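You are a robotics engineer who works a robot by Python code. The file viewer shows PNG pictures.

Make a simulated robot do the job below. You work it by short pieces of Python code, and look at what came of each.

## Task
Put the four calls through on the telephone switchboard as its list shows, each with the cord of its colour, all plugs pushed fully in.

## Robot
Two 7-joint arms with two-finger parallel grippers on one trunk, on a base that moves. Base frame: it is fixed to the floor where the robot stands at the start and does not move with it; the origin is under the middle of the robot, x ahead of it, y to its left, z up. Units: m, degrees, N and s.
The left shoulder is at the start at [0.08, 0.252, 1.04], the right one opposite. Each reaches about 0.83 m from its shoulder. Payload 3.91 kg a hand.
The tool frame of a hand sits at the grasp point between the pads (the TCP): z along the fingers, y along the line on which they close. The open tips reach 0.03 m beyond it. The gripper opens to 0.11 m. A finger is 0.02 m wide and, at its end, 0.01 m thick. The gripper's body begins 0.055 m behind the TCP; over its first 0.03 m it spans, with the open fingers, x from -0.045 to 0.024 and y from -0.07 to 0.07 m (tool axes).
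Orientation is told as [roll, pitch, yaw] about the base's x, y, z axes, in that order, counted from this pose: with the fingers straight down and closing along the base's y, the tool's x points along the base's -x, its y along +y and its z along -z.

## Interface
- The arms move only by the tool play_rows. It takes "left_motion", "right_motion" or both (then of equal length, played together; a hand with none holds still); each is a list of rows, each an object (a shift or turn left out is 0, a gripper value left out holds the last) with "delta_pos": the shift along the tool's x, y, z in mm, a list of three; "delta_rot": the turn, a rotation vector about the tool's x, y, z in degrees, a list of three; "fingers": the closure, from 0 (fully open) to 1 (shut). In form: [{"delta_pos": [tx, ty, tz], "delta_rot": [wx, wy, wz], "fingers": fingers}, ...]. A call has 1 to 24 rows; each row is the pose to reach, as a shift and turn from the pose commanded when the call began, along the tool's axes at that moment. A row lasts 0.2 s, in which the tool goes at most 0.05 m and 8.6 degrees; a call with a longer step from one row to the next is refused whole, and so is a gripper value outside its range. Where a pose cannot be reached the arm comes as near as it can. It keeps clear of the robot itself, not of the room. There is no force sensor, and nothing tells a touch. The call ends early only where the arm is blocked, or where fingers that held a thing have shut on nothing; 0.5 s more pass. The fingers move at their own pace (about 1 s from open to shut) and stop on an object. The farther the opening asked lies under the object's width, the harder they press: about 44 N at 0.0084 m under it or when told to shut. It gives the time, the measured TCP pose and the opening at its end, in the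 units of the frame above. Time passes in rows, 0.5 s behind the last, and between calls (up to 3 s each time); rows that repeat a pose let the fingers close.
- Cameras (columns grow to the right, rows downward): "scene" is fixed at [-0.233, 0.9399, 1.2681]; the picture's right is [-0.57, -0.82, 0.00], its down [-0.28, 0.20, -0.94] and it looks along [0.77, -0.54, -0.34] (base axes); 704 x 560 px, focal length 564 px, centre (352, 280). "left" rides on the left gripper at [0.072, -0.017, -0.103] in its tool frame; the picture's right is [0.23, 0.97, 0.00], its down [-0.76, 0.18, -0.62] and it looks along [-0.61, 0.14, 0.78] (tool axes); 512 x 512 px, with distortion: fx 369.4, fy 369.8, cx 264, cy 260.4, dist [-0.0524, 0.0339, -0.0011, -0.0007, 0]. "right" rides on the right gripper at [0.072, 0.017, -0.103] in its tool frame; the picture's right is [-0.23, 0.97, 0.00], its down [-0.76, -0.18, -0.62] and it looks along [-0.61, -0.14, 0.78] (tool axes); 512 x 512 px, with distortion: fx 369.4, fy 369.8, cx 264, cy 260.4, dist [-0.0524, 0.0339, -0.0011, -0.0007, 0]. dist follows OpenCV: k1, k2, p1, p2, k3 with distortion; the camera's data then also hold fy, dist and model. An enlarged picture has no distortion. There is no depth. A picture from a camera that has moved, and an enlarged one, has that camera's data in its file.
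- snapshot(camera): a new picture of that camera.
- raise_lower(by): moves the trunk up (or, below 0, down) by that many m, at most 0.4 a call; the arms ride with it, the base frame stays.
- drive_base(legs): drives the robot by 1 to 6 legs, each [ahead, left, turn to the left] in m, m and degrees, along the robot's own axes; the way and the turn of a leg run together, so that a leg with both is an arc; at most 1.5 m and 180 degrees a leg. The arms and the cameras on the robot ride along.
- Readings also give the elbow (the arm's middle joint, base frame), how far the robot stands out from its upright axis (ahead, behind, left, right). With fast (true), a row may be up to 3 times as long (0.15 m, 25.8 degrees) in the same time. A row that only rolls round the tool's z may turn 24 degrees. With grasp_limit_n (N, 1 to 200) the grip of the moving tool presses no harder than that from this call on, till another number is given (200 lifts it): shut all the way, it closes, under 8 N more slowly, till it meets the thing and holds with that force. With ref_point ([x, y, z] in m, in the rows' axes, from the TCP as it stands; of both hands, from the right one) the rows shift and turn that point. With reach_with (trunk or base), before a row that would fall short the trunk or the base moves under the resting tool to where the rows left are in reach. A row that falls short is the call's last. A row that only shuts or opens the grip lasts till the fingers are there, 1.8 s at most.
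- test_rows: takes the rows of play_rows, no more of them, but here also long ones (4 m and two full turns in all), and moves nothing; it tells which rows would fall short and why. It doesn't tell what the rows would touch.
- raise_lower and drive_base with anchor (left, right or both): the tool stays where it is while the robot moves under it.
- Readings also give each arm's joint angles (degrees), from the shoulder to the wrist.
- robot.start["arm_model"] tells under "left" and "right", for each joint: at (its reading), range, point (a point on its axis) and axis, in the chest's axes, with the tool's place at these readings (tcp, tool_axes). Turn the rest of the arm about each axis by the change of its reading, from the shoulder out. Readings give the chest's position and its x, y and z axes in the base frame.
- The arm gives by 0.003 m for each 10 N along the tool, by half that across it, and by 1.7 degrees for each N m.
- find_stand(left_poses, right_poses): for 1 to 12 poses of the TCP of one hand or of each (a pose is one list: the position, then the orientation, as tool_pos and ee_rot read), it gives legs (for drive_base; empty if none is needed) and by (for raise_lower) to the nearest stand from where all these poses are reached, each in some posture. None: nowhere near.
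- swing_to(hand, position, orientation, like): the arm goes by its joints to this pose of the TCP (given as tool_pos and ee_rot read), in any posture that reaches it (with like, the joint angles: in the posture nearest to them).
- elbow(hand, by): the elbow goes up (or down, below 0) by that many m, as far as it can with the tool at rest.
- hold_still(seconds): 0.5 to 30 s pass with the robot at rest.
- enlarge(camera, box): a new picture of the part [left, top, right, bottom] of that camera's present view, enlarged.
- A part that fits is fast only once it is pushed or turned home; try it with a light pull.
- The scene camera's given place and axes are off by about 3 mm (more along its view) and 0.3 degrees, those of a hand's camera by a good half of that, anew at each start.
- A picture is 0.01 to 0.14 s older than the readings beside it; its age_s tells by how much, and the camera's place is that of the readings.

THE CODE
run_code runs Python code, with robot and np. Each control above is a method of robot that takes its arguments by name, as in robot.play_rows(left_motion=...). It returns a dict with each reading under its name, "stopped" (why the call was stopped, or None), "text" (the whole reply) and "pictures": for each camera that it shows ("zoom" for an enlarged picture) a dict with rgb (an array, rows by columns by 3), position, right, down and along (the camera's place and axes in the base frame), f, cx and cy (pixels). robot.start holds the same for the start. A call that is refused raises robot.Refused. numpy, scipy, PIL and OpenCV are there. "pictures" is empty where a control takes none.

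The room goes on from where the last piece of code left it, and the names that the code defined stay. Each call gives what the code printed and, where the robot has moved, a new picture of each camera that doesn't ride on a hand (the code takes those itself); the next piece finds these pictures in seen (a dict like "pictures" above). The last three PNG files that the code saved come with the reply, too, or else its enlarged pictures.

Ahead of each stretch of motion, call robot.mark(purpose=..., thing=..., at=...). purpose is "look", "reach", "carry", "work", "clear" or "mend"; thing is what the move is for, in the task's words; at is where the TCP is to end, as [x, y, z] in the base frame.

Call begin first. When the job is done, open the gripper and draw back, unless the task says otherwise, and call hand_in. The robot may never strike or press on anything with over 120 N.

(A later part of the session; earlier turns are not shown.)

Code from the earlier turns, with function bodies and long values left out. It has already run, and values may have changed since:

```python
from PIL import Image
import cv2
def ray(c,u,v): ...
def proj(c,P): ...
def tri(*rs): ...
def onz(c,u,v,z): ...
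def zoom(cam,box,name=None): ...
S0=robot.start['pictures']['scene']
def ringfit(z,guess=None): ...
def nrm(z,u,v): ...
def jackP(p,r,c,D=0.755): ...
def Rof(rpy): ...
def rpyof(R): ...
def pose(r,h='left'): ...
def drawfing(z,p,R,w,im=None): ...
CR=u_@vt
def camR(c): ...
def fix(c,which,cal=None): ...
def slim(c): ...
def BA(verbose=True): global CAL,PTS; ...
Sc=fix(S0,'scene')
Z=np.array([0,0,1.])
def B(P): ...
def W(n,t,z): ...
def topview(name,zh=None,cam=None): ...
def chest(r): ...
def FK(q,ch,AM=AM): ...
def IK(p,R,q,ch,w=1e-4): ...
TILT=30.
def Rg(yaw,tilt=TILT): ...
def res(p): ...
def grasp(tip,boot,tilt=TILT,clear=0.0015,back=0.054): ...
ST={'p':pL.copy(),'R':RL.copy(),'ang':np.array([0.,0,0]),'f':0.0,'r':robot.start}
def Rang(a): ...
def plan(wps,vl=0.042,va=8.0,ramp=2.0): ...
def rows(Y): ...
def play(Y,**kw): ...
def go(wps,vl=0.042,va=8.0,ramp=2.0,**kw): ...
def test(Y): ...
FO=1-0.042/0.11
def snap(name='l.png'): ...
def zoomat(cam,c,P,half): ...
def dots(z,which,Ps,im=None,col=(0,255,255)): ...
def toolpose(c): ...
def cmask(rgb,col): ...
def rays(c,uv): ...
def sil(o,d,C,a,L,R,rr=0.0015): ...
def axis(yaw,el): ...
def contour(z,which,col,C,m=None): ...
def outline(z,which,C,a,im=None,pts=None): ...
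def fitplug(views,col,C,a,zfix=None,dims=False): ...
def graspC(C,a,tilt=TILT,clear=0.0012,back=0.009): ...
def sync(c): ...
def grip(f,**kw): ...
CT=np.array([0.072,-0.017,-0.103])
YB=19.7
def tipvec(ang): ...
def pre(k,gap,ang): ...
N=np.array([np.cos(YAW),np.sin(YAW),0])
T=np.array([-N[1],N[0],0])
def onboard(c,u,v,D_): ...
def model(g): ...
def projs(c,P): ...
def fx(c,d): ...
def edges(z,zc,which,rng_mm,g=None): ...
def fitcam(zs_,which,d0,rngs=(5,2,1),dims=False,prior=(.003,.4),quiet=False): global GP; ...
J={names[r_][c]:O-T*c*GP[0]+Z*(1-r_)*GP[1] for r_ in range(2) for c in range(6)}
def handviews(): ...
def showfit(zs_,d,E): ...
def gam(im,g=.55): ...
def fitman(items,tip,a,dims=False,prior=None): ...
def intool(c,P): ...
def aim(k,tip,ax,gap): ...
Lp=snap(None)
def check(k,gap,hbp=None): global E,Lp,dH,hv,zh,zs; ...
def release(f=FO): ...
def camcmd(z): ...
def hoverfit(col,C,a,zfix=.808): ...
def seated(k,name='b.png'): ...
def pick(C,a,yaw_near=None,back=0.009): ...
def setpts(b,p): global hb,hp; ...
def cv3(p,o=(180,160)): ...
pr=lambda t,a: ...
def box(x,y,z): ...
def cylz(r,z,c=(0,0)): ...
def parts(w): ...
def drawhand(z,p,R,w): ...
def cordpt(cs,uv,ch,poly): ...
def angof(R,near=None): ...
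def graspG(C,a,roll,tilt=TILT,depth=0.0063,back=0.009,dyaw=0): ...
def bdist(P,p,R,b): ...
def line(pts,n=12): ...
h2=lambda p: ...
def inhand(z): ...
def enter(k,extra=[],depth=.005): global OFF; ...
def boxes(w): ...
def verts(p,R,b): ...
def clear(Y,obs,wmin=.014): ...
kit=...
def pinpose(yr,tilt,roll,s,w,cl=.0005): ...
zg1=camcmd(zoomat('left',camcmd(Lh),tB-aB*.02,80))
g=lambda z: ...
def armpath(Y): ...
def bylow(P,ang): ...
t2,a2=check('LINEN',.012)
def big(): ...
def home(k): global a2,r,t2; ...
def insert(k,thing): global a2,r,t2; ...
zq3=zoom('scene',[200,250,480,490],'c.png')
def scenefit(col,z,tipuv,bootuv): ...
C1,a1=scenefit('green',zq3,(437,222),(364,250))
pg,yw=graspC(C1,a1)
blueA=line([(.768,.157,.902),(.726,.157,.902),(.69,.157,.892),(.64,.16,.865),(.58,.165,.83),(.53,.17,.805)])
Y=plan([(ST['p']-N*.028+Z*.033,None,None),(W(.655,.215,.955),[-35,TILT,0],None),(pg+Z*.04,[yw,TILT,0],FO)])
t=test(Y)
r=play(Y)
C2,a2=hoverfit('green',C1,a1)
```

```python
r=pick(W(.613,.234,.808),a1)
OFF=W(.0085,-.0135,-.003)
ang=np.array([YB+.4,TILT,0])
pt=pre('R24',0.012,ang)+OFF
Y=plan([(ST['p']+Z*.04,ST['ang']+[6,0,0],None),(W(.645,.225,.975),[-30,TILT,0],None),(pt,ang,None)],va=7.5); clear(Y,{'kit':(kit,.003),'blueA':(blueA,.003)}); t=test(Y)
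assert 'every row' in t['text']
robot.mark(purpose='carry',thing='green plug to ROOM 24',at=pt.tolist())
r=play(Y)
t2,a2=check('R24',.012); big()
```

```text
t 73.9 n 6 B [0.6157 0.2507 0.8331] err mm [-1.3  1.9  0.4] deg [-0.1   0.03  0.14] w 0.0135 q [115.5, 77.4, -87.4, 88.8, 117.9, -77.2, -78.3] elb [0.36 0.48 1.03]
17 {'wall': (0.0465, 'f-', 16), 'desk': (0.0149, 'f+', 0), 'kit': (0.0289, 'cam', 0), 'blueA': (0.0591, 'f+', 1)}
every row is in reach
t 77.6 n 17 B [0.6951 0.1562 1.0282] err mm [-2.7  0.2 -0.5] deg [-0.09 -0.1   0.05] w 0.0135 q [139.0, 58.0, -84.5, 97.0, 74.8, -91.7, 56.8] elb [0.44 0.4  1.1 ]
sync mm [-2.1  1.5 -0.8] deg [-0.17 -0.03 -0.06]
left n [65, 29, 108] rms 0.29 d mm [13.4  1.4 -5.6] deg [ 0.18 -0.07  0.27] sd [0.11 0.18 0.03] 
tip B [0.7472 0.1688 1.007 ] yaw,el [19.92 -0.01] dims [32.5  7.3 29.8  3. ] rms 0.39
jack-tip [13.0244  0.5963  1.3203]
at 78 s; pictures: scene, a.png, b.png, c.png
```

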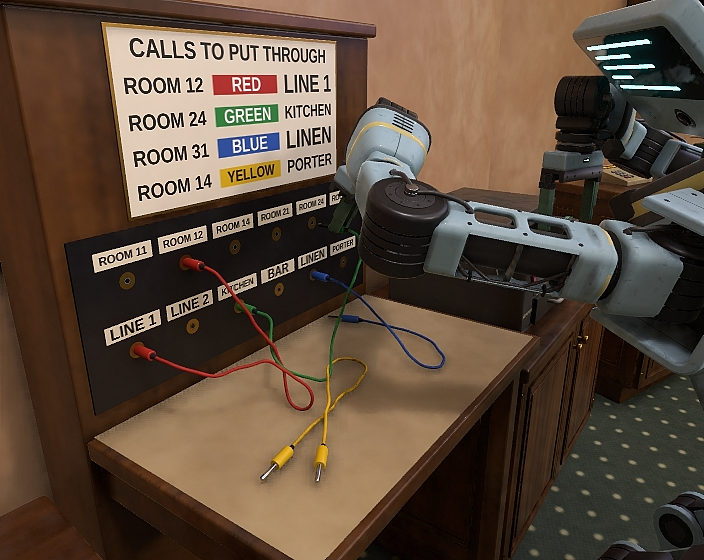

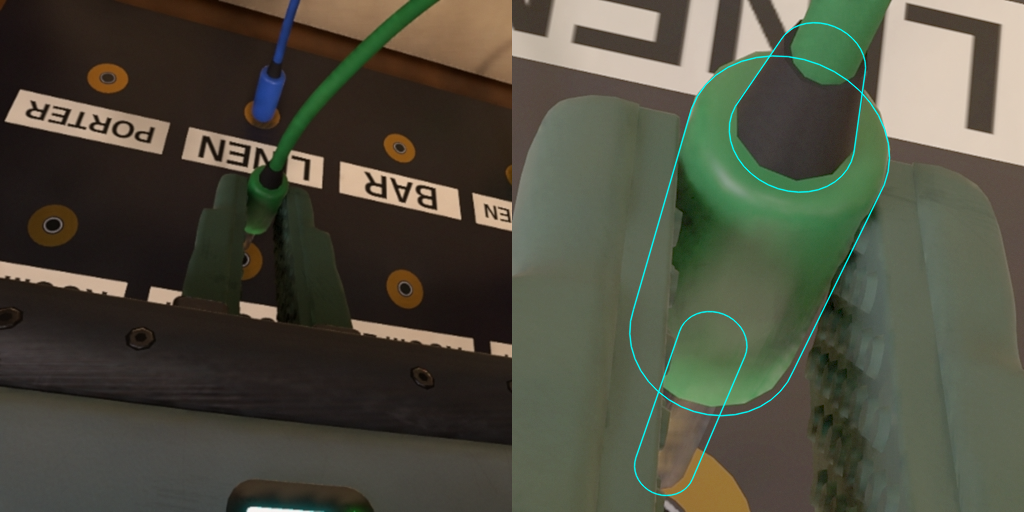

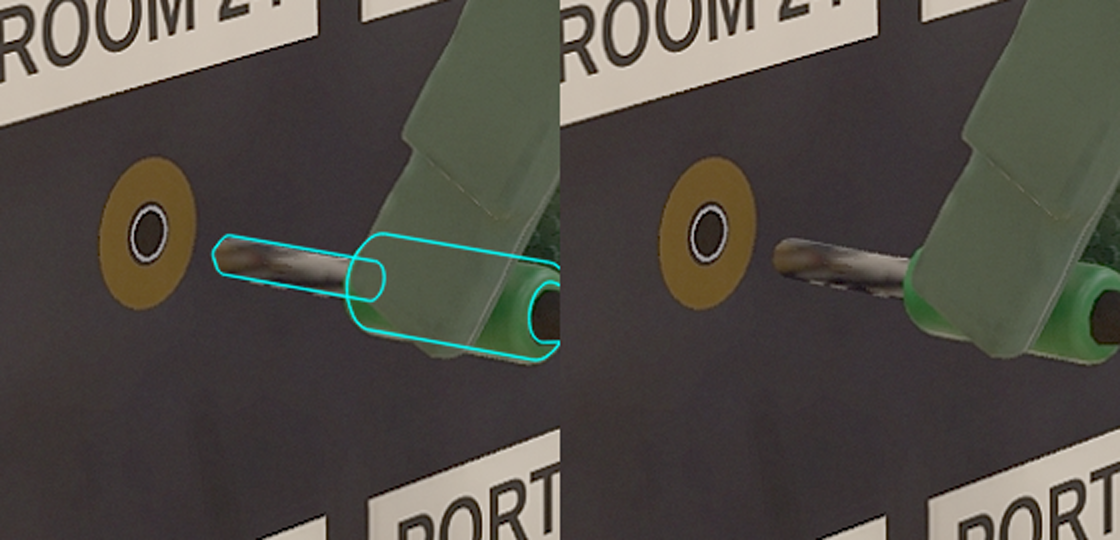

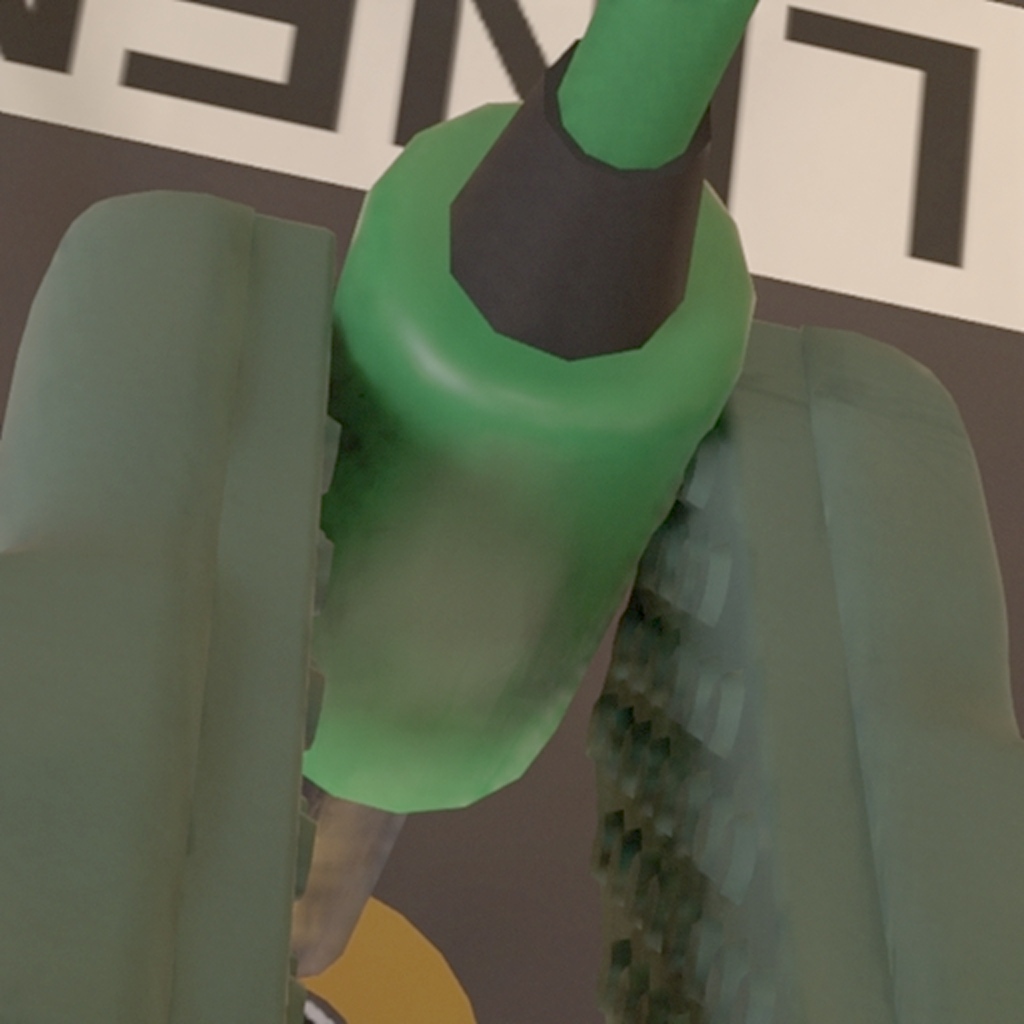

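```python
setpts([(520,103),(485,104),(415,135),(368,192),(335,300),(709,183),(736,224),(755,295),(743,370),(700,450),(635,572),(565,712),(522,777),(465,807),(400,813),(340,798),(305,776)],[(404,818),(378,882),(345,948),(322,972),(302,976)])
insert('R24','green plug into ROOM 24')
zq3=zoom('scene',[220,260,470,490],'c.png')
```

```text
tip B [0.7474 0.1682 1.0061] yaw,el [19.21 -0.2 ] dims [32.5  7.3 29.8  3. ] rms 0.49
jack-tip [12.8511  1.2319  2.185 ]
OFF [ 0.0094 -0.0123 -0.0008]
t 79.8 n 7 B [0.7155 0.1574 1.03  ] err mm [ 0.1  0.7 -0.7] deg [0.26 0.   0.06] w 0.0135 q [138.5, 56.1, -84.4, 92.3, 73.7, -90.8, 54.5] elb [0.44 0.39 1.1 ]
sync mm [ 0.  -0.  -1.8] deg [ 0.18 -0.06 -0.02]
left n [74, 26, 79] rms 0.32 d mm [14.8  1.5 -6.6] deg [ 0.09 -0.1   0.19] sd [0.1  0.19 0.03] 
tip B [0.7663 0.1694 1.0081] yaw,el [19.77  0.15] dims [32.5  7.3 29.8  3. ] rms 0.49
jack-tip [-6.0916  0.0266  0.2487]
t 81.5 n 6 B [0.7394 0.1567 1.0311] err mm [-8.  -0.   0.4] deg [ 0.51  0.71 -0.09] w 0.0135 q [137.7, 52.6, -84.1, 84.2, 73.6, -89.8, 49.8] elb [0.45 0.37 1.1 ]
sync mm [-8.4  1.7  0.3] deg [ 0.32  0.73 -0.12]
left n [48, 19, 75] rms 0.33 d mm [12.9  0.3 -5.9] deg [ 0.27 -0.01  0.31] sd [0.1  0.24 0.04] 
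tip B [0.7898 0.1693 1.0078] yaw,el [19.7  -0.86] dims [32.5  7.3 29.8  3. ] rms 0.49
jack-tip [-29.5809   0.1163   0.5109]
t 82.5 n 4 B [0.7388 0.1574 1.0292] err mm [ 1.2  0.6 -1.5] deg [ 0.18 -0.4  -0.19] w 0.0135 q [137.5, 53.7, -83.8, 86.5, 72.7, -89.4, 51.1] elb [0.45 0.37 1.1 ]
sync mm [ 0.8  0.6 -1.2] deg [ 0.12 -0.36 -0.06]
left n [48, 21, 74] rms 0.33 d mm [13.8  1.1 -6. ] deg [0.21 0.03 0.27] sd [0.11 0.25 0.04] 
tip B [0.7897 0.1693 1.0081] yaw,el [19.82  0.29] dims [32.5  7.3 29.8  3. ] rms 0.49
jack-tip [-29.4868   0.0905   0.2585]
at 82 s; pictures: scene, a.png, b.png, c.png
```

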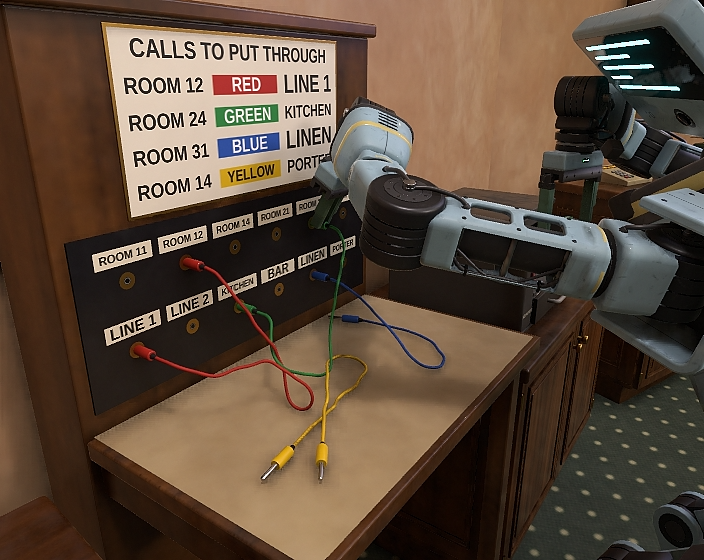

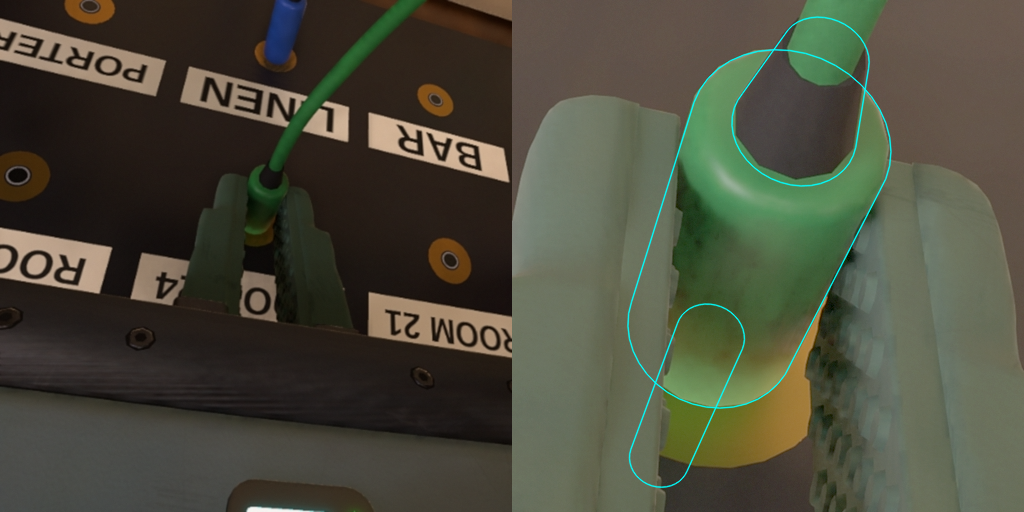

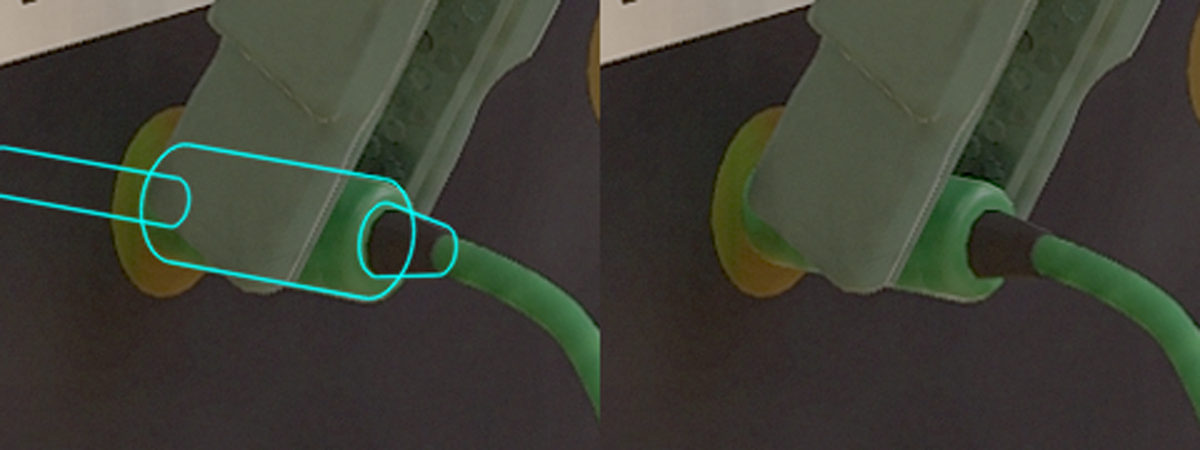

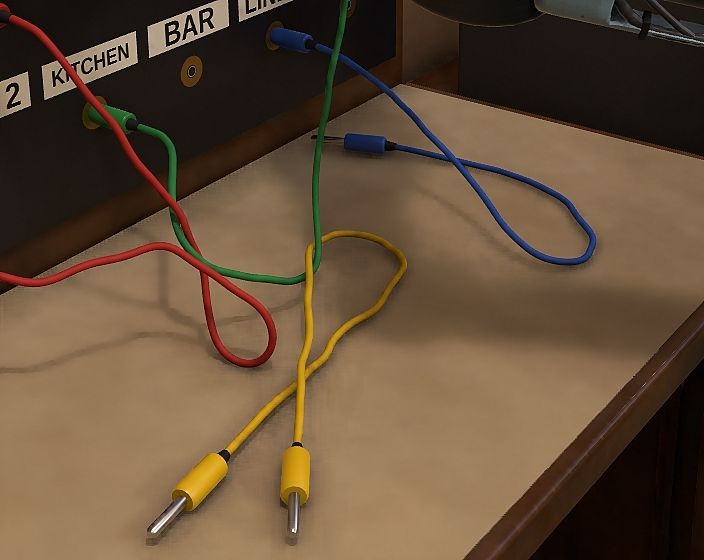

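```python
C1,a1=scenefit('blue',zq3,(312,138),(397,147))
def camat(c,p,ang):
    c=dict(c);R=Rang(ang); c['position']=p+R@CT; c['right'],c['down'],c['along']=(R@CR).T; return fix(c,'left')
Lold=camat(Lp,W(.6187,.2471,.8727),[-85.14,30,0]); ZQ=fix(zq3,'scene')
for uv in [(390,96),(425,130),(460,168),(495,213),(525,247),(565,262)]: print('blue',cordpt(ZQ,uv,Lold,[(380,352),(318,315),(260,278),(205,240),(150,205),(100,175),(60,153),(40,150)]))
Lc=fix(camcmd(Lp),'left')
for uv in [(338,231),(344,245),(340,270),(335,295)]: print('green',cordpt(Sc,uv,Lc,[(276,165),(295,125),(325,88),(365,45),(412,0),(470,-55)]))
pg,yw=graspC(C1,a1); print(B(pg),yw)
for k,b in boxes(.03).items():
    V=np.array([B(v) for v in verts(pg,Rg(yw),b)]); print(k,V.min(0),V.max(0))
```

```text
len 0.07299180207271527
C [0.6264 0.3529 0.808 ] B [0.7087 0.1211 0.808 ] yaw,el [41.7  0. ] L,R [0.0325 0.0073] rms 1.23
ends yaw 40.467906864585515 [0.7085 0.1208 0.808 ]
blue (array([0.6511, 0.1677, 0.879 ]), np.float64(0.5786943197951847))
blue (array([0.616 , 0.1724, 0.8613]), np.float64(0.3343530037079011))
blue (array([0.5804, 0.1793, 0.8423]), np.float64(0.5376842466270921))
blue (array([0.5381, 0.1993, 0.8261]), np.float64(0.6442298844976662))
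blue (array([0.5059, 0.2124, 0.8147]), np.float64(0.11848613350908724))
blue (array([0.4877, 0.1866, 0.7973]), np.float64(0.7305152983633905))
green (array([0.7073, 0.1606, 0.9992]), np.float64(0.9790843447710097))
green (array([0.6808, 0.1781, 0.9811]), np.float64(0.3348166276127392))
green (array([0.677 , 0.1958, 0.9391]), np.float64(28.648676955604163))
green (array([0.6855, 0.2006, 0.8904]), np.float64(76.81659192437763))
[0.6943 0.1156 0.8327] 40.467906864585515
body [0.6091 0.0361 0.8703] [0.7057 0.1672 0.9319]
bump [0.6338 0.0646 0.8803] [0.7175 0.1524 0.9444]
f+ [0.6512 0.1167 0.8017] [0.7111 0.1474 0.8862]
f- [0.6654 0.0793 0.8017] [0.7253 0.11   0.8862]
j7 [0.5416 0.0257 0.9019] [0.6927 0.1471 1.0493]
cam [0.5595 0.0282 0.8676] [0.609  0.0795 0.9131]
brk [0.5606 0.0366 0.8811] [0.636  0.094  0.9371]
at 82 s; pictures: c.png
```

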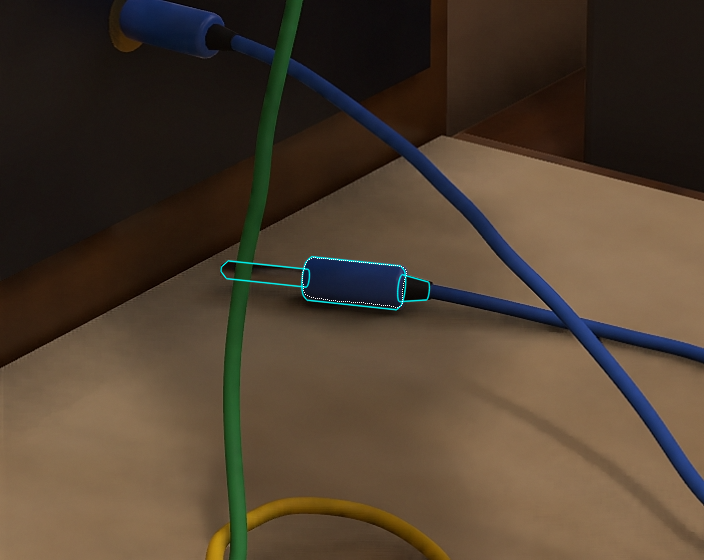

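```python
blueA=line([(.726,.157,.902),(.69,.16,.893),(.651,.1677,.879),(.616,.172,.861),(.58,.179,.842),(.538,.199,.826),(.506,.212,.815)])
grnB=line([(.726,.157,1.007),(.707,.16,.999),(.681,.178,.981),(.66,.21,.945),(.64,.25,.90),(.62,.29,.85)])
plug=lambda t,z:(line([(.768,t,z),(.733,t,z)]),.0075)
obs={'blueA':(blueA,.0025),'grnB':(grnB,.0025),'LINEN':plug(.157,.902),'R24':plug(.157,1.007)}
pg,ag=graspG(C1,a1,3,depth=.0058,dyaw=5); FB=1-.032/.11
ph=pg+Z*.035-T*.004-N*.004
clear([np.r_[pg,ag,FB]],obs)
ST['f']=FO
Y=plan([(ST['p']-N*.028+Z*.028-T*.002,None,None),(W(.68,.085,1.02),[YB+12,TILT,1],None),(W(.68,.088,.93),[YB+22,TILT,3],FB),(ph,ag,FB)],vl=.035); ST['f']=1.; clear(Y,obs); t=test(Y)
assert 'every row' in t['text']
robot.mark(purpose='clear',thing='green plug in ROOM 24',at=(ST['p']-N*.028+Z*.028).tolist())
release()
robot.mark(purpose='reach',thing='second plug of the blue cord',at=pg.tolist())
r=play(Y)
def hovershow(C,a):
    global zg1
    Lh=snap(None); sync(Lh)
    zg1=camcmd(zoomat('left',camcmd(Lh),C+a*.008,70))
    Image.fromarray(np.hstack([Lh['rgb'],outline(zg1,'left',C,a,gam(zg1['rgb'],.7))])).save('a.png')
hovershow(C1,a1)
```

```text
1 {'wall': (0.0405, 'f-', 0), 'desk': (0.0003, 'f-', 0), 'blueA': (0.0092, 'body', 0), 'grnB': (0.0531, 'j7', 0), 'LINEN': (0.034, 'bump', 0), 'R24': (0.0817, 'bump', 0)}
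11 {'wall': (0.0127, 'f-', 0), 'desk': (0.0353, 'f-', 10), 'blueA': (0.0261, 'f+', 10), 'grnB': (0.0192, 'f+', 2), 'LINEN': (0.0457, 'f+', 8), 'R24': (0.0121, 'f-', 0)}
every row is in reach
t 83.1 n 1 B [0.7368 0.1571 1.029 ] err mm [-0.8  0.4 -1.7] deg [0.09 0.   0.06] w 0.0427 q [137.5, 53.8, -83.6, 86.5, 73.1, -89.5, 51.2] elb [0.45 0.37 1.1 ]
t 85.6 n 11 B [0.6909 0.1103 0.8688] err mm [-0.5  1.   0.7] deg [ 0.13  0.01 -0.07] w 0.0316 q [125.0, 47.1, -93.2, 96.3, 61.0, -92.9, 93.5] elb [0.47 0.34 1.04]
sync mm [-0.9  1.2  0.2] deg [-0.06 -0.07 -0.11]
at 86 s; pictures: scene, a.png
```

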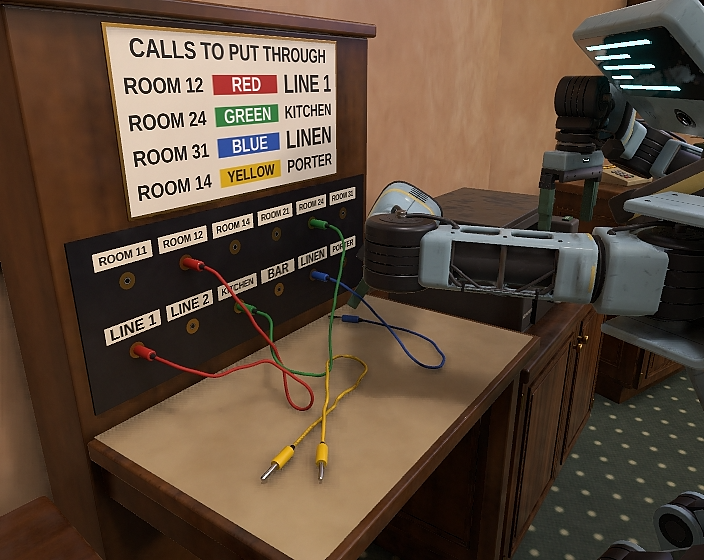

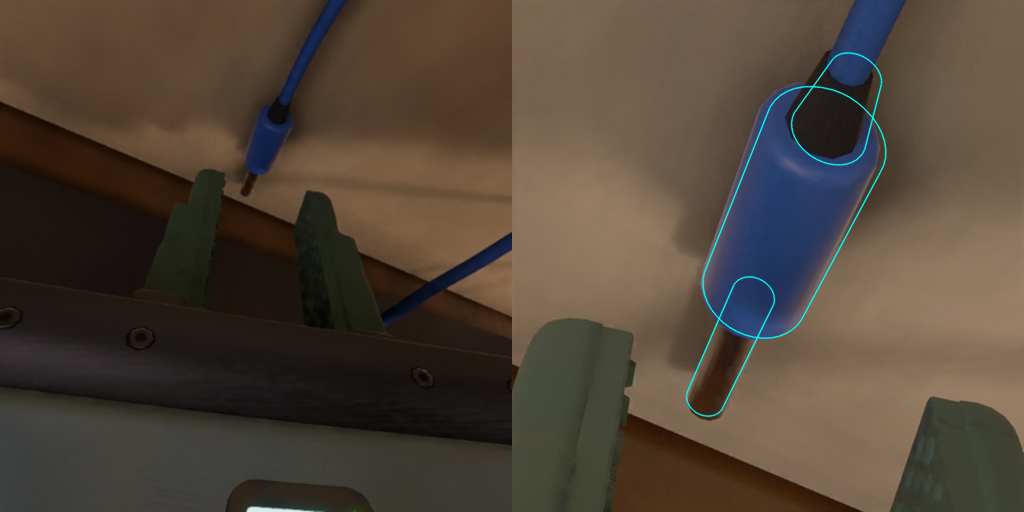

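```python
def pick2(pg,ag,f=None):
    Y=plan([(pg,ag,f)],vl=0.02); y=Y[-1].copy(); y[6]=1
    r=play(np.vstack([Y,y])); assert 0.0115<r['left_grip_width']<0.016
    return r
r=pick2(pg+Z*.0003,ag,1-.027/.11)
OFF=W(.0095,-.0142,-.0012)
ang=np.array([YB+.5,TILT,0])
pt=pre('R31',0.012,ang)+OFF
Y=plan([(ST['p']+Z*.04-T*.012-N*.006,ST['ang']+[-2,0,0],None),(W(.688,.068,.97),[YB+8,TILT,1],None),(pt,ang,None)],vl=.035); clear(Y,obs); t=test(Y)
assert 'every row' in t['text']
robot.mark(purpose='carry',thing='blue plug to ROOM 31',at=pt.tolist())
r=play(Y)
t2,a2=check('R31',.012); big()
```

```text
t 87.1 n 5 B [0.695  0.1141 0.8325] err mm [-0.4  0.9 -0.9] deg [ 0.13  0.01 -0.07] w 0.0131 q [121.9, 47.0, -95.2, 95.1, 58.6, -89.0, 94.6] elb [0.47 0.34 1.03]
8 {'wall': (0.0455, 'f-', 7), 'desk': (0.0122, 'f-', 0), 'blueA': (0.0206, 'body', 0), 'grnB': (0.0443, 'bump', 2), 'LINEN': (0.0392, 'bump', 0), 'R24': (0.0543, 'bump', 3)}
every row is in reach
t 89.1 n 8 B [0.6972 0.0575 1.0313] err mm [-1.5  0.1  0.8] deg [0.26 0.   0.05] w 0.0131 q [139.0, 43.6, -85.7, 90.6, 73.8, -92.9, 64.8] elb [0.47 0.33 1.11]
sync mm [-2.4  1.   0.8] deg [-0.03  0.15 -0.12]
left n [2, 28, 89] rms 0.21 d mm [15.3  0.5 -5.2] deg [ 0.08 -0.09  0.27] sd [0.23 0.19 0.13] 
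tip B [0.7478 0.0711 1.0086] yaw,el [19.28 -0.27] dims [32.5  7.3 29.8  3. ] rms 0.49
jack-tip [12.3707  0.5686 -0.2538]
at 89 s; pictures: scene, a.png, b.png, c.png
```

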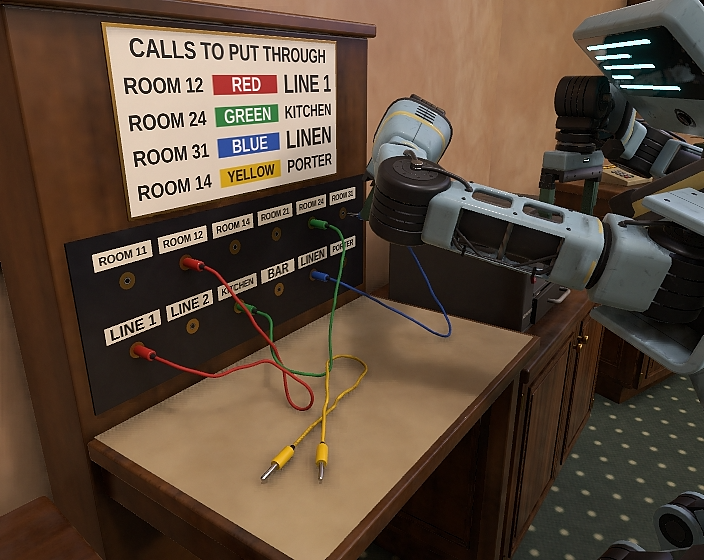

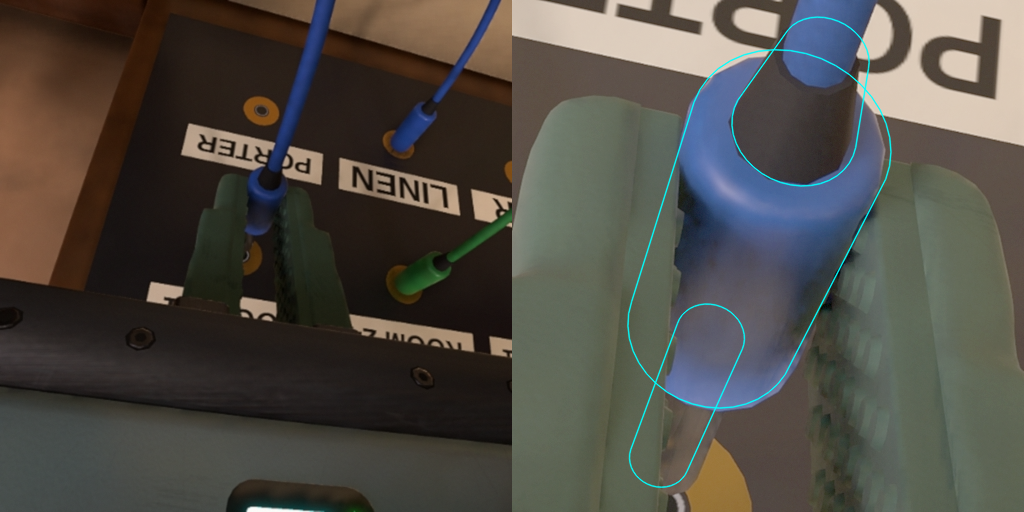

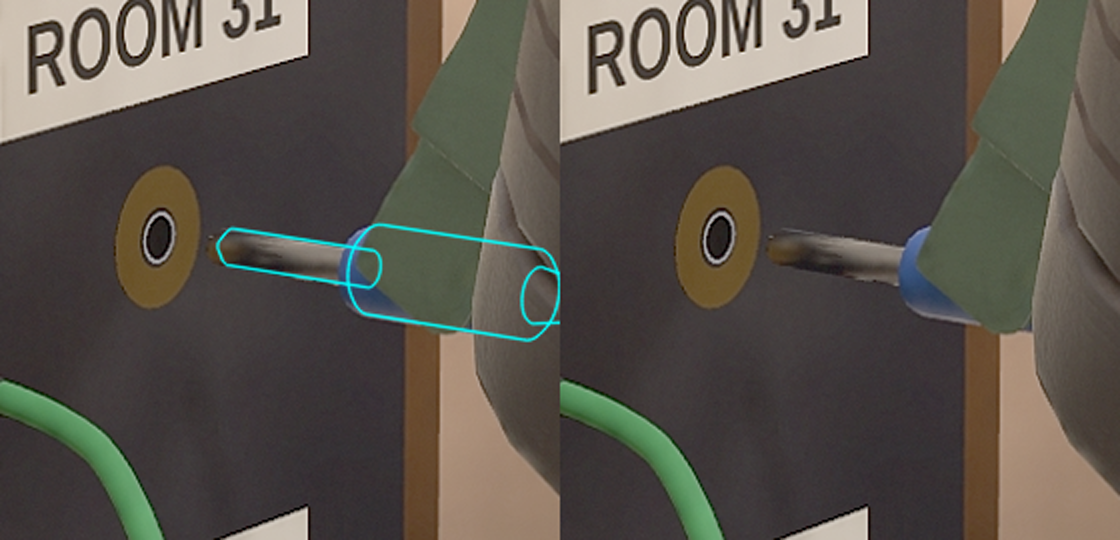

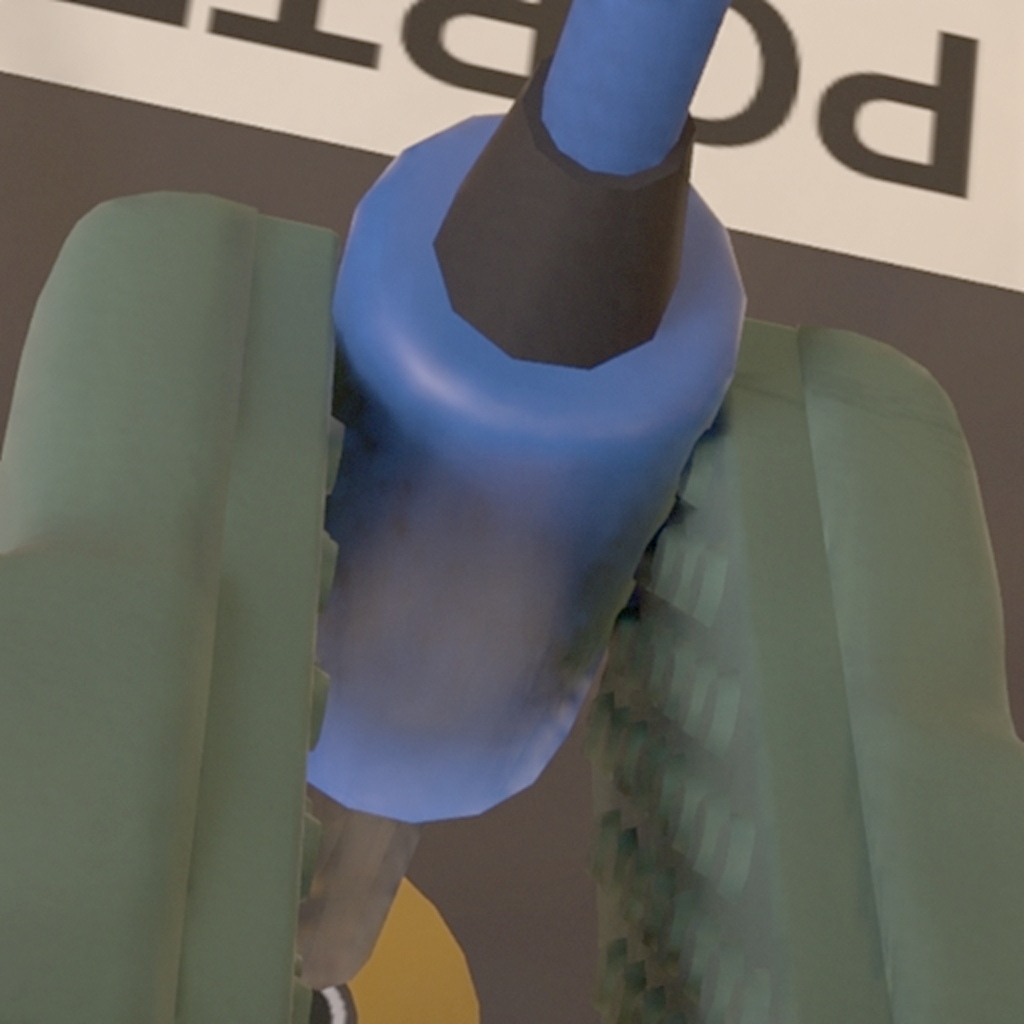

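```python
def handviews():
    return [zoom('left',b) for b in ([0,170,150,320],[130,170,300,340],[340,200,512,372],[165,0,345,180],[340,30,512,202],[0,0,170,170])]
setpts([(498,115),(470,117),(405,150),(358,208),(335,295),(692,183),(726,228),(745,300),(734,372),(695,450),(635,580),(578,712),(535,781),(480,815),(412,822),(352,809),(310,783)],[(420,828),(394,895),(368,957),(350,980),(320,988),(303,985)])
t2,a2=check('R31',.012)
insert('R31','blue plug into ROOM 31')
zq3=zoom('scene',[220,260,470,490],'c.png')
```

```text
sync mm [-2.4  1.   0.8] deg [-0.03  0.15 -0.12]
left n [2, 28, 91, 65, 91, 0] rms 0.22 d mm [15.   0.4 -5.1] deg [ 0.06 -0.02  0.26] sd [0.1  0.11 0.06] 
tip B [0.749  0.0724 1.0085] yaw,el [20.71 -0.07] dims [32.5  7.3 29.8  3. ] rms 0.49
jack-tip [11.184  -0.741  -0.1476]
tip B [0.749  0.0724 1.0085] yaw,el [20.71 -0.07] dims [32.5  7.3 29.8  3. ] rms 0.49
jack-tip [11.184  -0.741  -0.1476]
OFF [ 0.0087 -0.0149 -0.0013]
t 90.7 n 6 B [0.7145 0.0578 1.0296] err mm [-0.4  0.1 -0.7] deg [ 0.09 -0.03 -0.04] w 0.0131 q [138.3, 42.6, -85.5, 86.8, 73.2, -91.2, 61.3] elb [0.47 0.31 1.11]
sync mm [-1.6  1.5  0.4] deg [ 0.05 -0.09 -0.02]
left n [6, 28, 66, 59, 106, 0] rms 0.22 d mm [15.   0.1 -5.8] deg [ 0.22 -0.08  0.2 ] sd [0.09 0.09 0.06] 
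tip B [0.7654 0.0719 1.0078] yaw,el [19.75  0.1 ] dims [32.5  7.3 29.8  3. ] rms 0.49
jack-tip [-5.1379 -0.2762  0.5347]
t 92.4 n 7 B [0.7394 0.0573 1.0313] err mm [-8.3 -0.4  1. ] deg [0.18 0.87 0.01] w 0.0131 q [137.5, 39.5, -85.1, 78.1, 73.1, -90.0, 55.8] elb [0.48 0.3  1.11]
sync mm [-9.5  0.1  1. ] deg [ 0.17  0.88 -0.07]
left n [10, 23, 56, 43, 107, 0] rms 0.24 d mm [16.2  0.4 -5.6] deg [ 0.14 -0.08  0.17] sd [0.07 0.07 0.05] 
tip B [0.7901 0.0718 1.0077] yaw,el [19.72 -0.79] dims [32.5  7.3 29.8  3. ] rms 0.49
jack-tip [-29.903   -0.2042   0.574 ]
t 93.2 n 4 B [0.7396 0.0575 1.0301] err mm [ 1.6 -0.2 -0.2] deg [ 0.17 -0.23  0.01] w 0.0131 q [137.4, 40.4, -84.9, 80.3, 72.2, -89.7, 57.0] elb [0.47 0.3  1.11]
sync mm [0.1 0.9 0.4] deg [-0.11 -0.22 -0.06]
left n [11, 22, 56, 40, 102, 0] rms 0.23 d mm [15.5  0.1 -6. ] deg [ 0.13 -0.06  0.3 ] sd [0.08 0.07 0.05] 
tip B [0.7901 0.0718 1.008 ] yaw,el [19.7  0.3] dims [32.5  7.3 29.8  3. ] rms 0.49
jack-tip [-29.8693  -0.2279   0.3206]
at 93 s; pictures: scene, a.png, b.png, c.png
```

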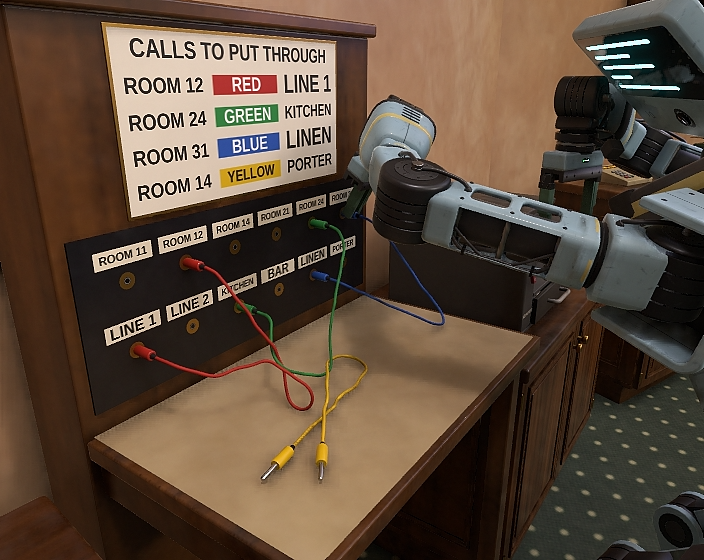

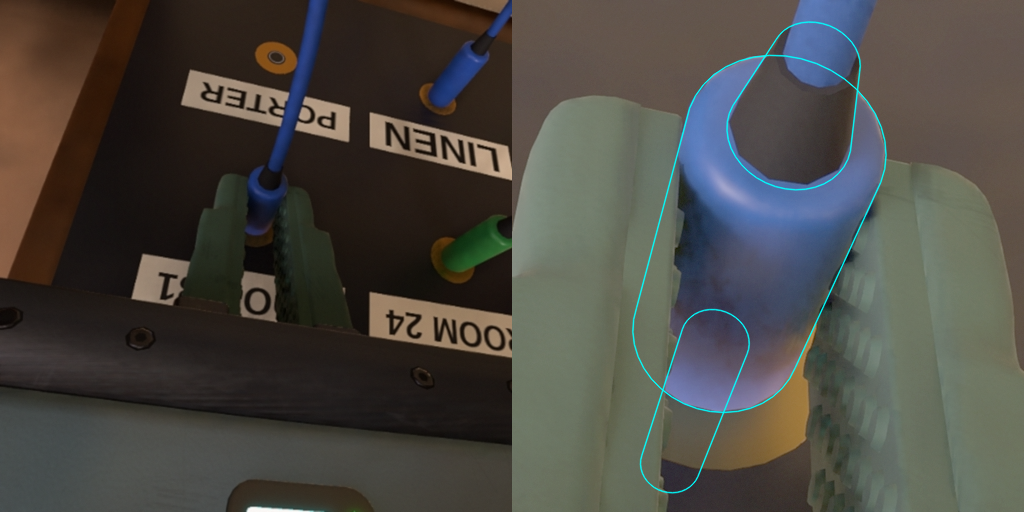

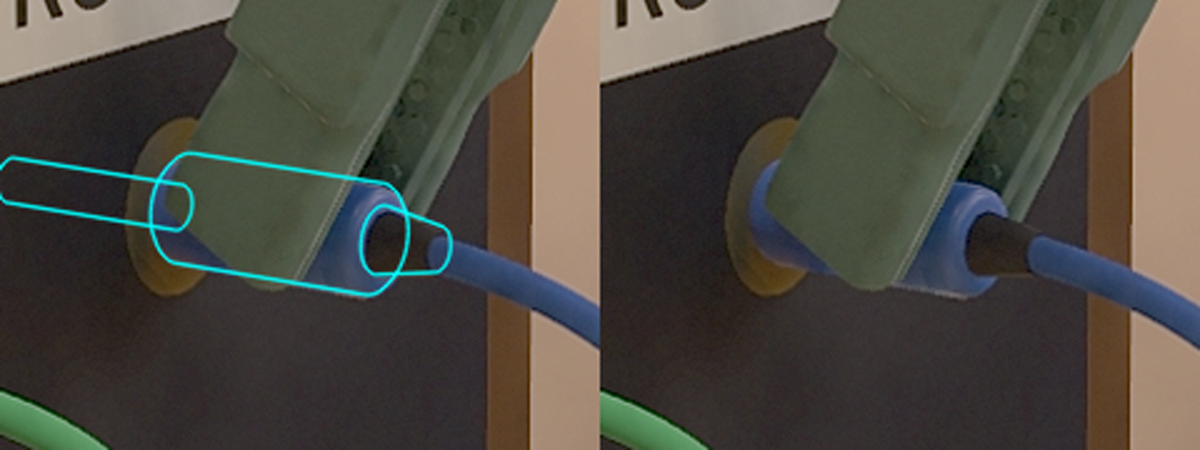

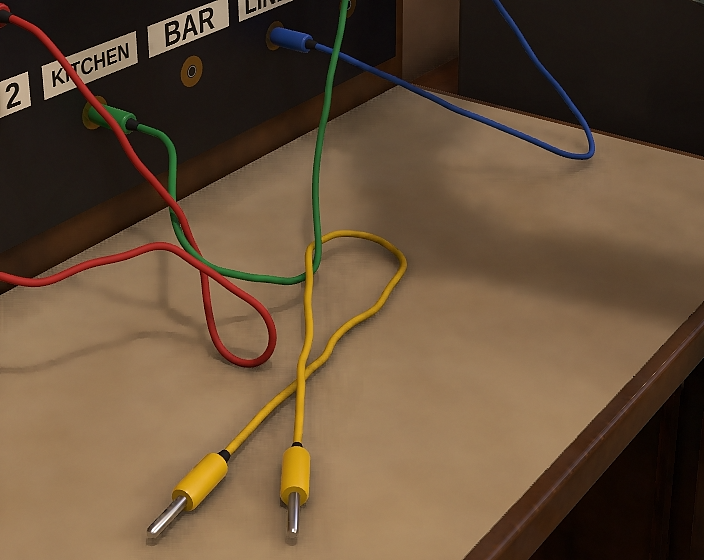

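```python
ZQ=fix(zq3,'scene')
def ends(zc,tipuv,bootuv):
    t_=onz(zc,*tipuv,.808); b_=onz(zc,*bootuv,.808); a=t_-b_; L_=np.linalg.norm(a); a/=L_; C=t_-a*.046; print('len',round(L_,4),'C',B(C),'rel yaw',np.degrees(np.arctan2(a[1],a[0]))-YB); return C,a
CL,aL=ends(ZQ,(151,535),(228,452)); CRr,aR=ends(ZQ,(293,535),(298,443))
Lc=fix(camcmd(Lp),'left')
for uv in [(362,217),(397,247),(410,267),(428,290),(441,312)]: print('blueB',[B(ray(Sc,*uv)[0]+ray(Sc,*uv)[1]*(t_-ray(Sc,*uv)[0]@T)/(ray(Sc,*uv)[1]@T)) for t_ in (.057,.075)])
for uv in [(333,357),(350,356),(366,368),(327,400),(310,405),(287,373),(318,375)]: print(uv,[B(onz(Sc,*uv,z_)) for z_ in (.805,.84,.87)])
pg,yw=graspC(CRr,aR)
ST['f']=FO
Y=plan([(ST['p']-N*.028+Z*.033,None,None),(W(.58,.25,1.04),[YB+62,TILT,0],None),(pg+Z*.04,[yw,TILT,0],FO)]); 
ST['f']=1.; t=test(np.vstack([Y,np.r_[pg,yw,TILT,0,FO]])); armpath(Y); print(len(Y))
for k,b in boxes(.03).items():
    V=np.array([B(v) for v in verts(pg,Rg(yw),b)]); print(k,V.min(0),V.max(0))
zy=zoom('scene',[245,400,361,492],'a.png')
```

```text
len 0.0741 C [0.5219 0.527  0.808 ] rel yaw 100.27740709523462
len 0.075 C [0.4837 0.4943 0.808 ] rel yaw 126.59072511470059
blueB [array([0.7254, 0.057 , 1.0028]), array([0.713, 0.075, 1.008])]
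blueB [array([0.6424, 0.057 , 0.9546]), array([0.6316, 0.075 , 0.9608])]
blueB [array([0.612 , 0.057 , 0.9195]), array([0.6018, 0.075 , 0.9264])]
blueB [array([0.5707, 0.057 , 0.8809]), array([0.5614, 0.075 , 0.8886])]
blueB [array([0.5408, 0.057 , 0.8425]), array([0.532 , 0.075 , 0.8509])]
(333, 357) [array([0.6411, 0.2663, 0.805 ]), array([0.5999, 0.3192, 0.84  ]), array([0.5646, 0.3644, 0.87  ])]
(350, 356) [array([0.619, 0.246, 0.805]), array([0.5795, 0.3004, 0.84  ]), array([0.5457, 0.347 , 0.87  ])]
(366, 368) [array([0.5717, 0.2655, 0.805 ]), array([0.5358, 0.3184, 0.84  ]), array([0.505 , 0.3638, 0.87  ])]
(327, 400) [array([0.5635, 0.3823, 0.805 ]), array([0.5282, 0.4263, 0.84  ]), array([0.498 , 0.4641, 0.87  ])]
(310, 405) [array([0.5756, 0.408 , 0.805 ]), array([0.5394, 0.4501, 0.84  ]), array([0.5084, 0.4861, 0.87  ])]
(287, 373) [array([0.6686, 0.3555, 0.805 ]), array([0.6253, 0.4015, 0.84  ]), array([0.5883, 0.441 , 0.87  ])]
(318, 375) [array([0.6226, 0.3309, 0.805 ]), array([0.5828, 0.3788, 0.84  ]), array([0.5487, 0.4199, 0.87  ])]
left hand would fall short: row 12, 13, 14, 15, 16, 17, 18, 19, 20, 21 (row 12: joint 1, 6 at its end (1 is at the shoulder); short by 0.029 m and 7.0 degrees; another posture of the arm reaches the last pose; with reach_with the robot looks for a place from which the rows are in reach)
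q [  67.  101.  -42.  106.   84. -107.  154.] 0.0 elbow [0.2683 0.523  1.0875] wrist [0.5494 0.4057 1.0372]
20
body [0.4515 0.3915 0.8703] [0.5812 0.509  0.9319]
bump [0.4579 0.4197 0.8803] [0.5516 0.512  0.9444]
f+ [0.4586 0.4376 0.8017] [0.5026 0.492  0.8862]
f- [0.4907 0.4615 0.8017] [0.5347 0.5159 0.8862]
j7 [0.4707 0.3392 0.9019] [0.6132 0.4923 1.0493]
cam [0.5558 0.3682 0.8676] [0.6087 0.4175 0.9131]
brk [0.533  0.3657 0.8811] [0.6018 0.4409 0.9371]
at 93 s; pictures: scene, a.png
```

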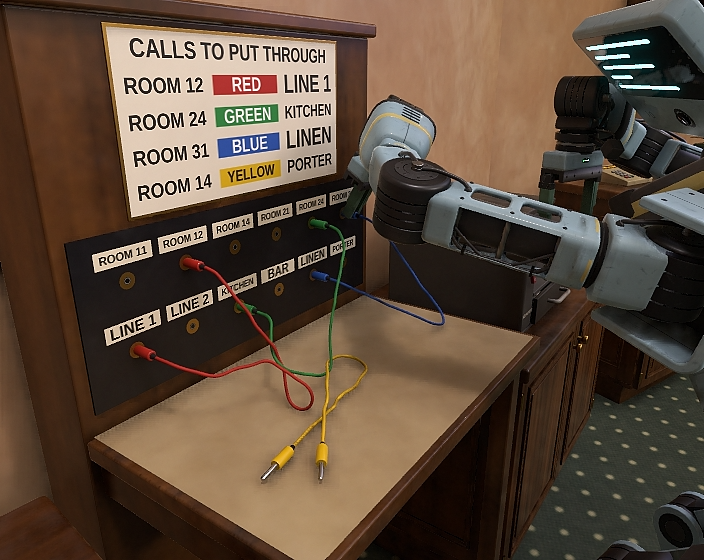

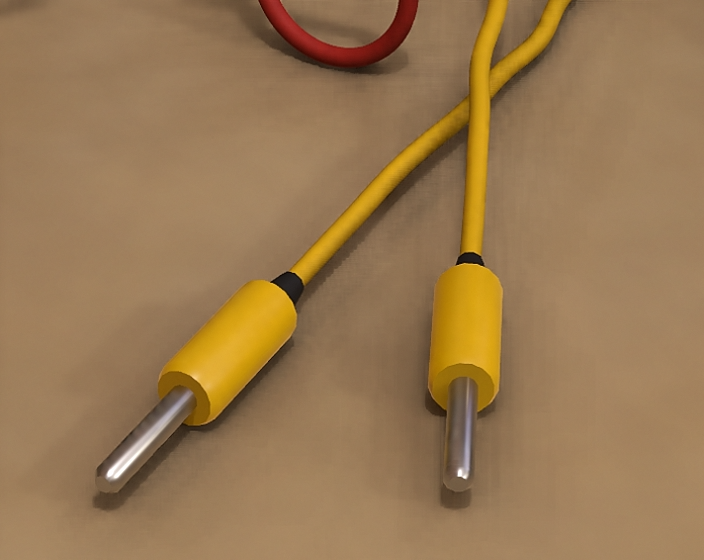

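```python
ZY=fix(zy,'scene')
CL,aL=ends(ZY,(107,483),(297,278)); CRr,aR=ends(ZY,(458,484),(471,259))
blueB=line([(.726,.057,1.005),(.69,.06,.992),(.64,.062,.956),(.607,.066,.923),(.565,.07,.886),(.532,.075,.851),(.53,.10,.835),(.56,.135,.84),(.64,.15,.87),(.726,.157,.902)])
grn=line([(.726,.157,1.007),(.707,.16,.999),(.681,.178,.981),(.66,.21,.945),(.64,.25,.90),(.62,.30,.85),(.61,.35,.825),(.64,.39,.84),(.676,.388,.88),(.716,.357,.9)])
yel=line([(.50,.47,.808),(.53,.43,.825),(.565,.385,.85),(.585,.34,.855),(.58,.30,.84),(.565,.275,.81)])
redl=line([(.726,.457,1.007),(.69,.45,.98),(.66,.43,.92),(.63,.41,.85),(.59,.42,.81),(.57,.41,.815),(.60,.42,.85),(.65,.47,.86),(.69,.53,.88),(.726,.557,.9)])
obs={'blue':(blueB,.0025),'grn':(grn,.0025),'yel':(yel,.0025),'red':(redl,.0025),'R24':plug(.157,1.007),'R31':plug(.057,1.007),'YL':(np.linspace(CL-aL*.02,CL+aL*.02,9),.0075)}
FY=1-.034/.11
pg,yw=graspC(CRr,aR); clear([np.r_[pg,yw,TILT,0,FY]],obs)
cands={}
for nm,mid in {'a':[(W(.62,.20,1.05),[YB+30,24,0]),(W(.52,.40,.96),[YB+75,18,0])],'b':[(W(.63,.22,1.05),[YB+25,28,0]),(W(.54,.43,.95),[YB+70,25,0])],'c':[(W(.63,.25,1.05),[YB+20,28,-5]),(W(.54,.48,.95),[YB+65,22,-8])]}.items():
    ST['f']=FO
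    Y=plan([(ST['p']-N*.028+Z*.033,None,None)]+[(p,a,None) for p,a in mid]+[(pg+Z*.035,[yw,TILT,0],FY)]); ST['f']=1.
    cands[nm]=Y; print(nm); clear(Y,obs); t=test(np.vstack([Y,np.r_[pg,yw,TILT,0,FY]]))
```

```text
len 0.0734 C [0.5221 0.5265 0.808 ] rel yaw 100.31352656295081
len 0.0735 C [0.4841 0.4943 0.808 ] rel yaw 126.49014209401288
1 {'wall': (0.1546, 'j7', 0), 'desk': (0.0012, 'f-', 0), 'blue': (0.222, 'cam', 0), 'grn': (0.0487, 'cam', 0), 'yel': (0.0154, 'cam', 0), 'red': (0.0224, 'cam', 0), 'R24': (0.2482, 'j7', 0), 'R31': (0.3292, 'j7', 0), 'YL': (0.0065, 'f-', 0)}
a
21 {'wall': (0.0131, 'f+', 0), 'desk': (0.0362, 'f+', 20), 'blue': (0.0206, 'f+', 0), 'grn': (0.0458, 'f+', 3), 'yel': (0.0357, 'f+', 20), 'red': (0.052, 'cam', 20), 'R24': (0.0514, 'f+', 2), 'R31': (0.0121, 'f+', 0), 'YL': (0.0249, 'f-', 20)}
left hand would fall short: row 12, 13, 14, 15, 16 (row 12: joint 1, 6 at its end (1 is at the shoulder); short by 0.031 m and 6.0 degrees; another posture of the arm reaches the last pose; with reach_with the robot looks for a place from which the rows are in reach)
b
21 {'wall': (0.0136, 'f+', 0), 'desk': (0.0362, 'f+', 20), 'blue': (0.0204, 'f+', 0), 'grn': (0.0423, 'f+', 3), 'yel': (0.0357, 'f+', 20), 'red': (0.052, 'cam', 20), 'R24': (0.0475, 'f+', 2), 'R31': (0.0121, 'f+', 0), 'YL': (0.0249, 'f-', 20)}
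every row is in reach
c
23 {'wall': (0.0138, 'f+', 0), 'desk': (0.0362, 'f+', 22), 'blue': (0.0203, 'f+', 0), 'grn': (0.04, 'f+', 3), 'yel': (0.0357, 'f+', 22), 'red': (0.052, 'cam', 22), 'R24': (0.046, 'f+', 3), 'R31': (0.0121, 'f+', 0), 'YL': (0.0249, 'f-', 22)}
every row is in reach
at 93 s; pictures: scene
```

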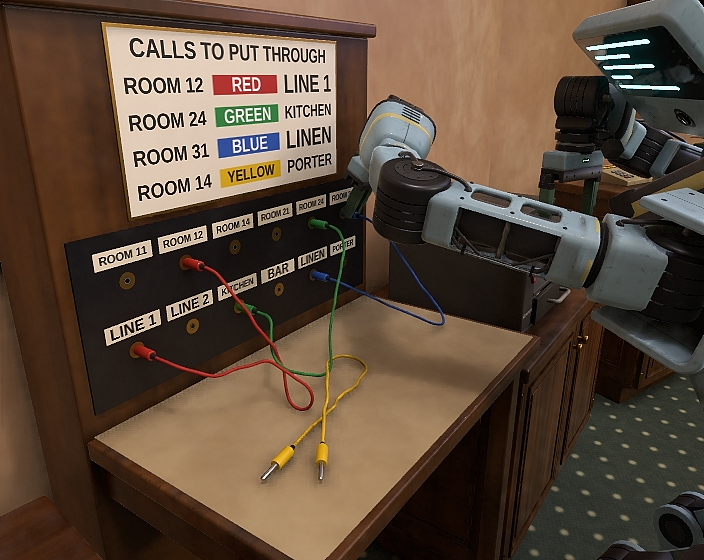

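```python
robot.mark(purpose='clear',thing='blue plug in ROOM 31',at=(ST['p']-N*.028+Z*.033).tolist())
release()
robot.mark(purpose='reach',thing='first plug of the yellow cord',at=pg.tolist())
r=play(cands['b'])
hovershow(CRr,aR)
Image.fromarray(cv2.resize(gam(zg1['rgb'],.7),None,fx=2,fy=2,interpolation=cv2.INTER_CUBIC)).save('b.png')
```

```text
t 93.9 n 1 B [0.7357 0.0584 1.0288] err mm [-2.3  0.7 -1.5] deg [ 0.17 -0.33  0.01] w 0.0423 q [137.3, 40.7, -84.9, 81.0, 72.1, -89.7, 57.5] elb [0.47 0.3  1.11]
t 98.4 n 21 B [0.4919 0.4815 0.8673] err mm [-1.3 -0.5 -0.4] deg [ 0.03  0.13 -0.24] w 0.0363 q [121.1, 96.6, -89.3, 105.6, 76.4, -115.4, 152.3] elb [0.26 0.53 1.04]
sync mm [ 0.   0.1 -0.5] deg [-0.03 -0.05 -0.04]
at 98 s; pictures: scene, a.png, b.png
```

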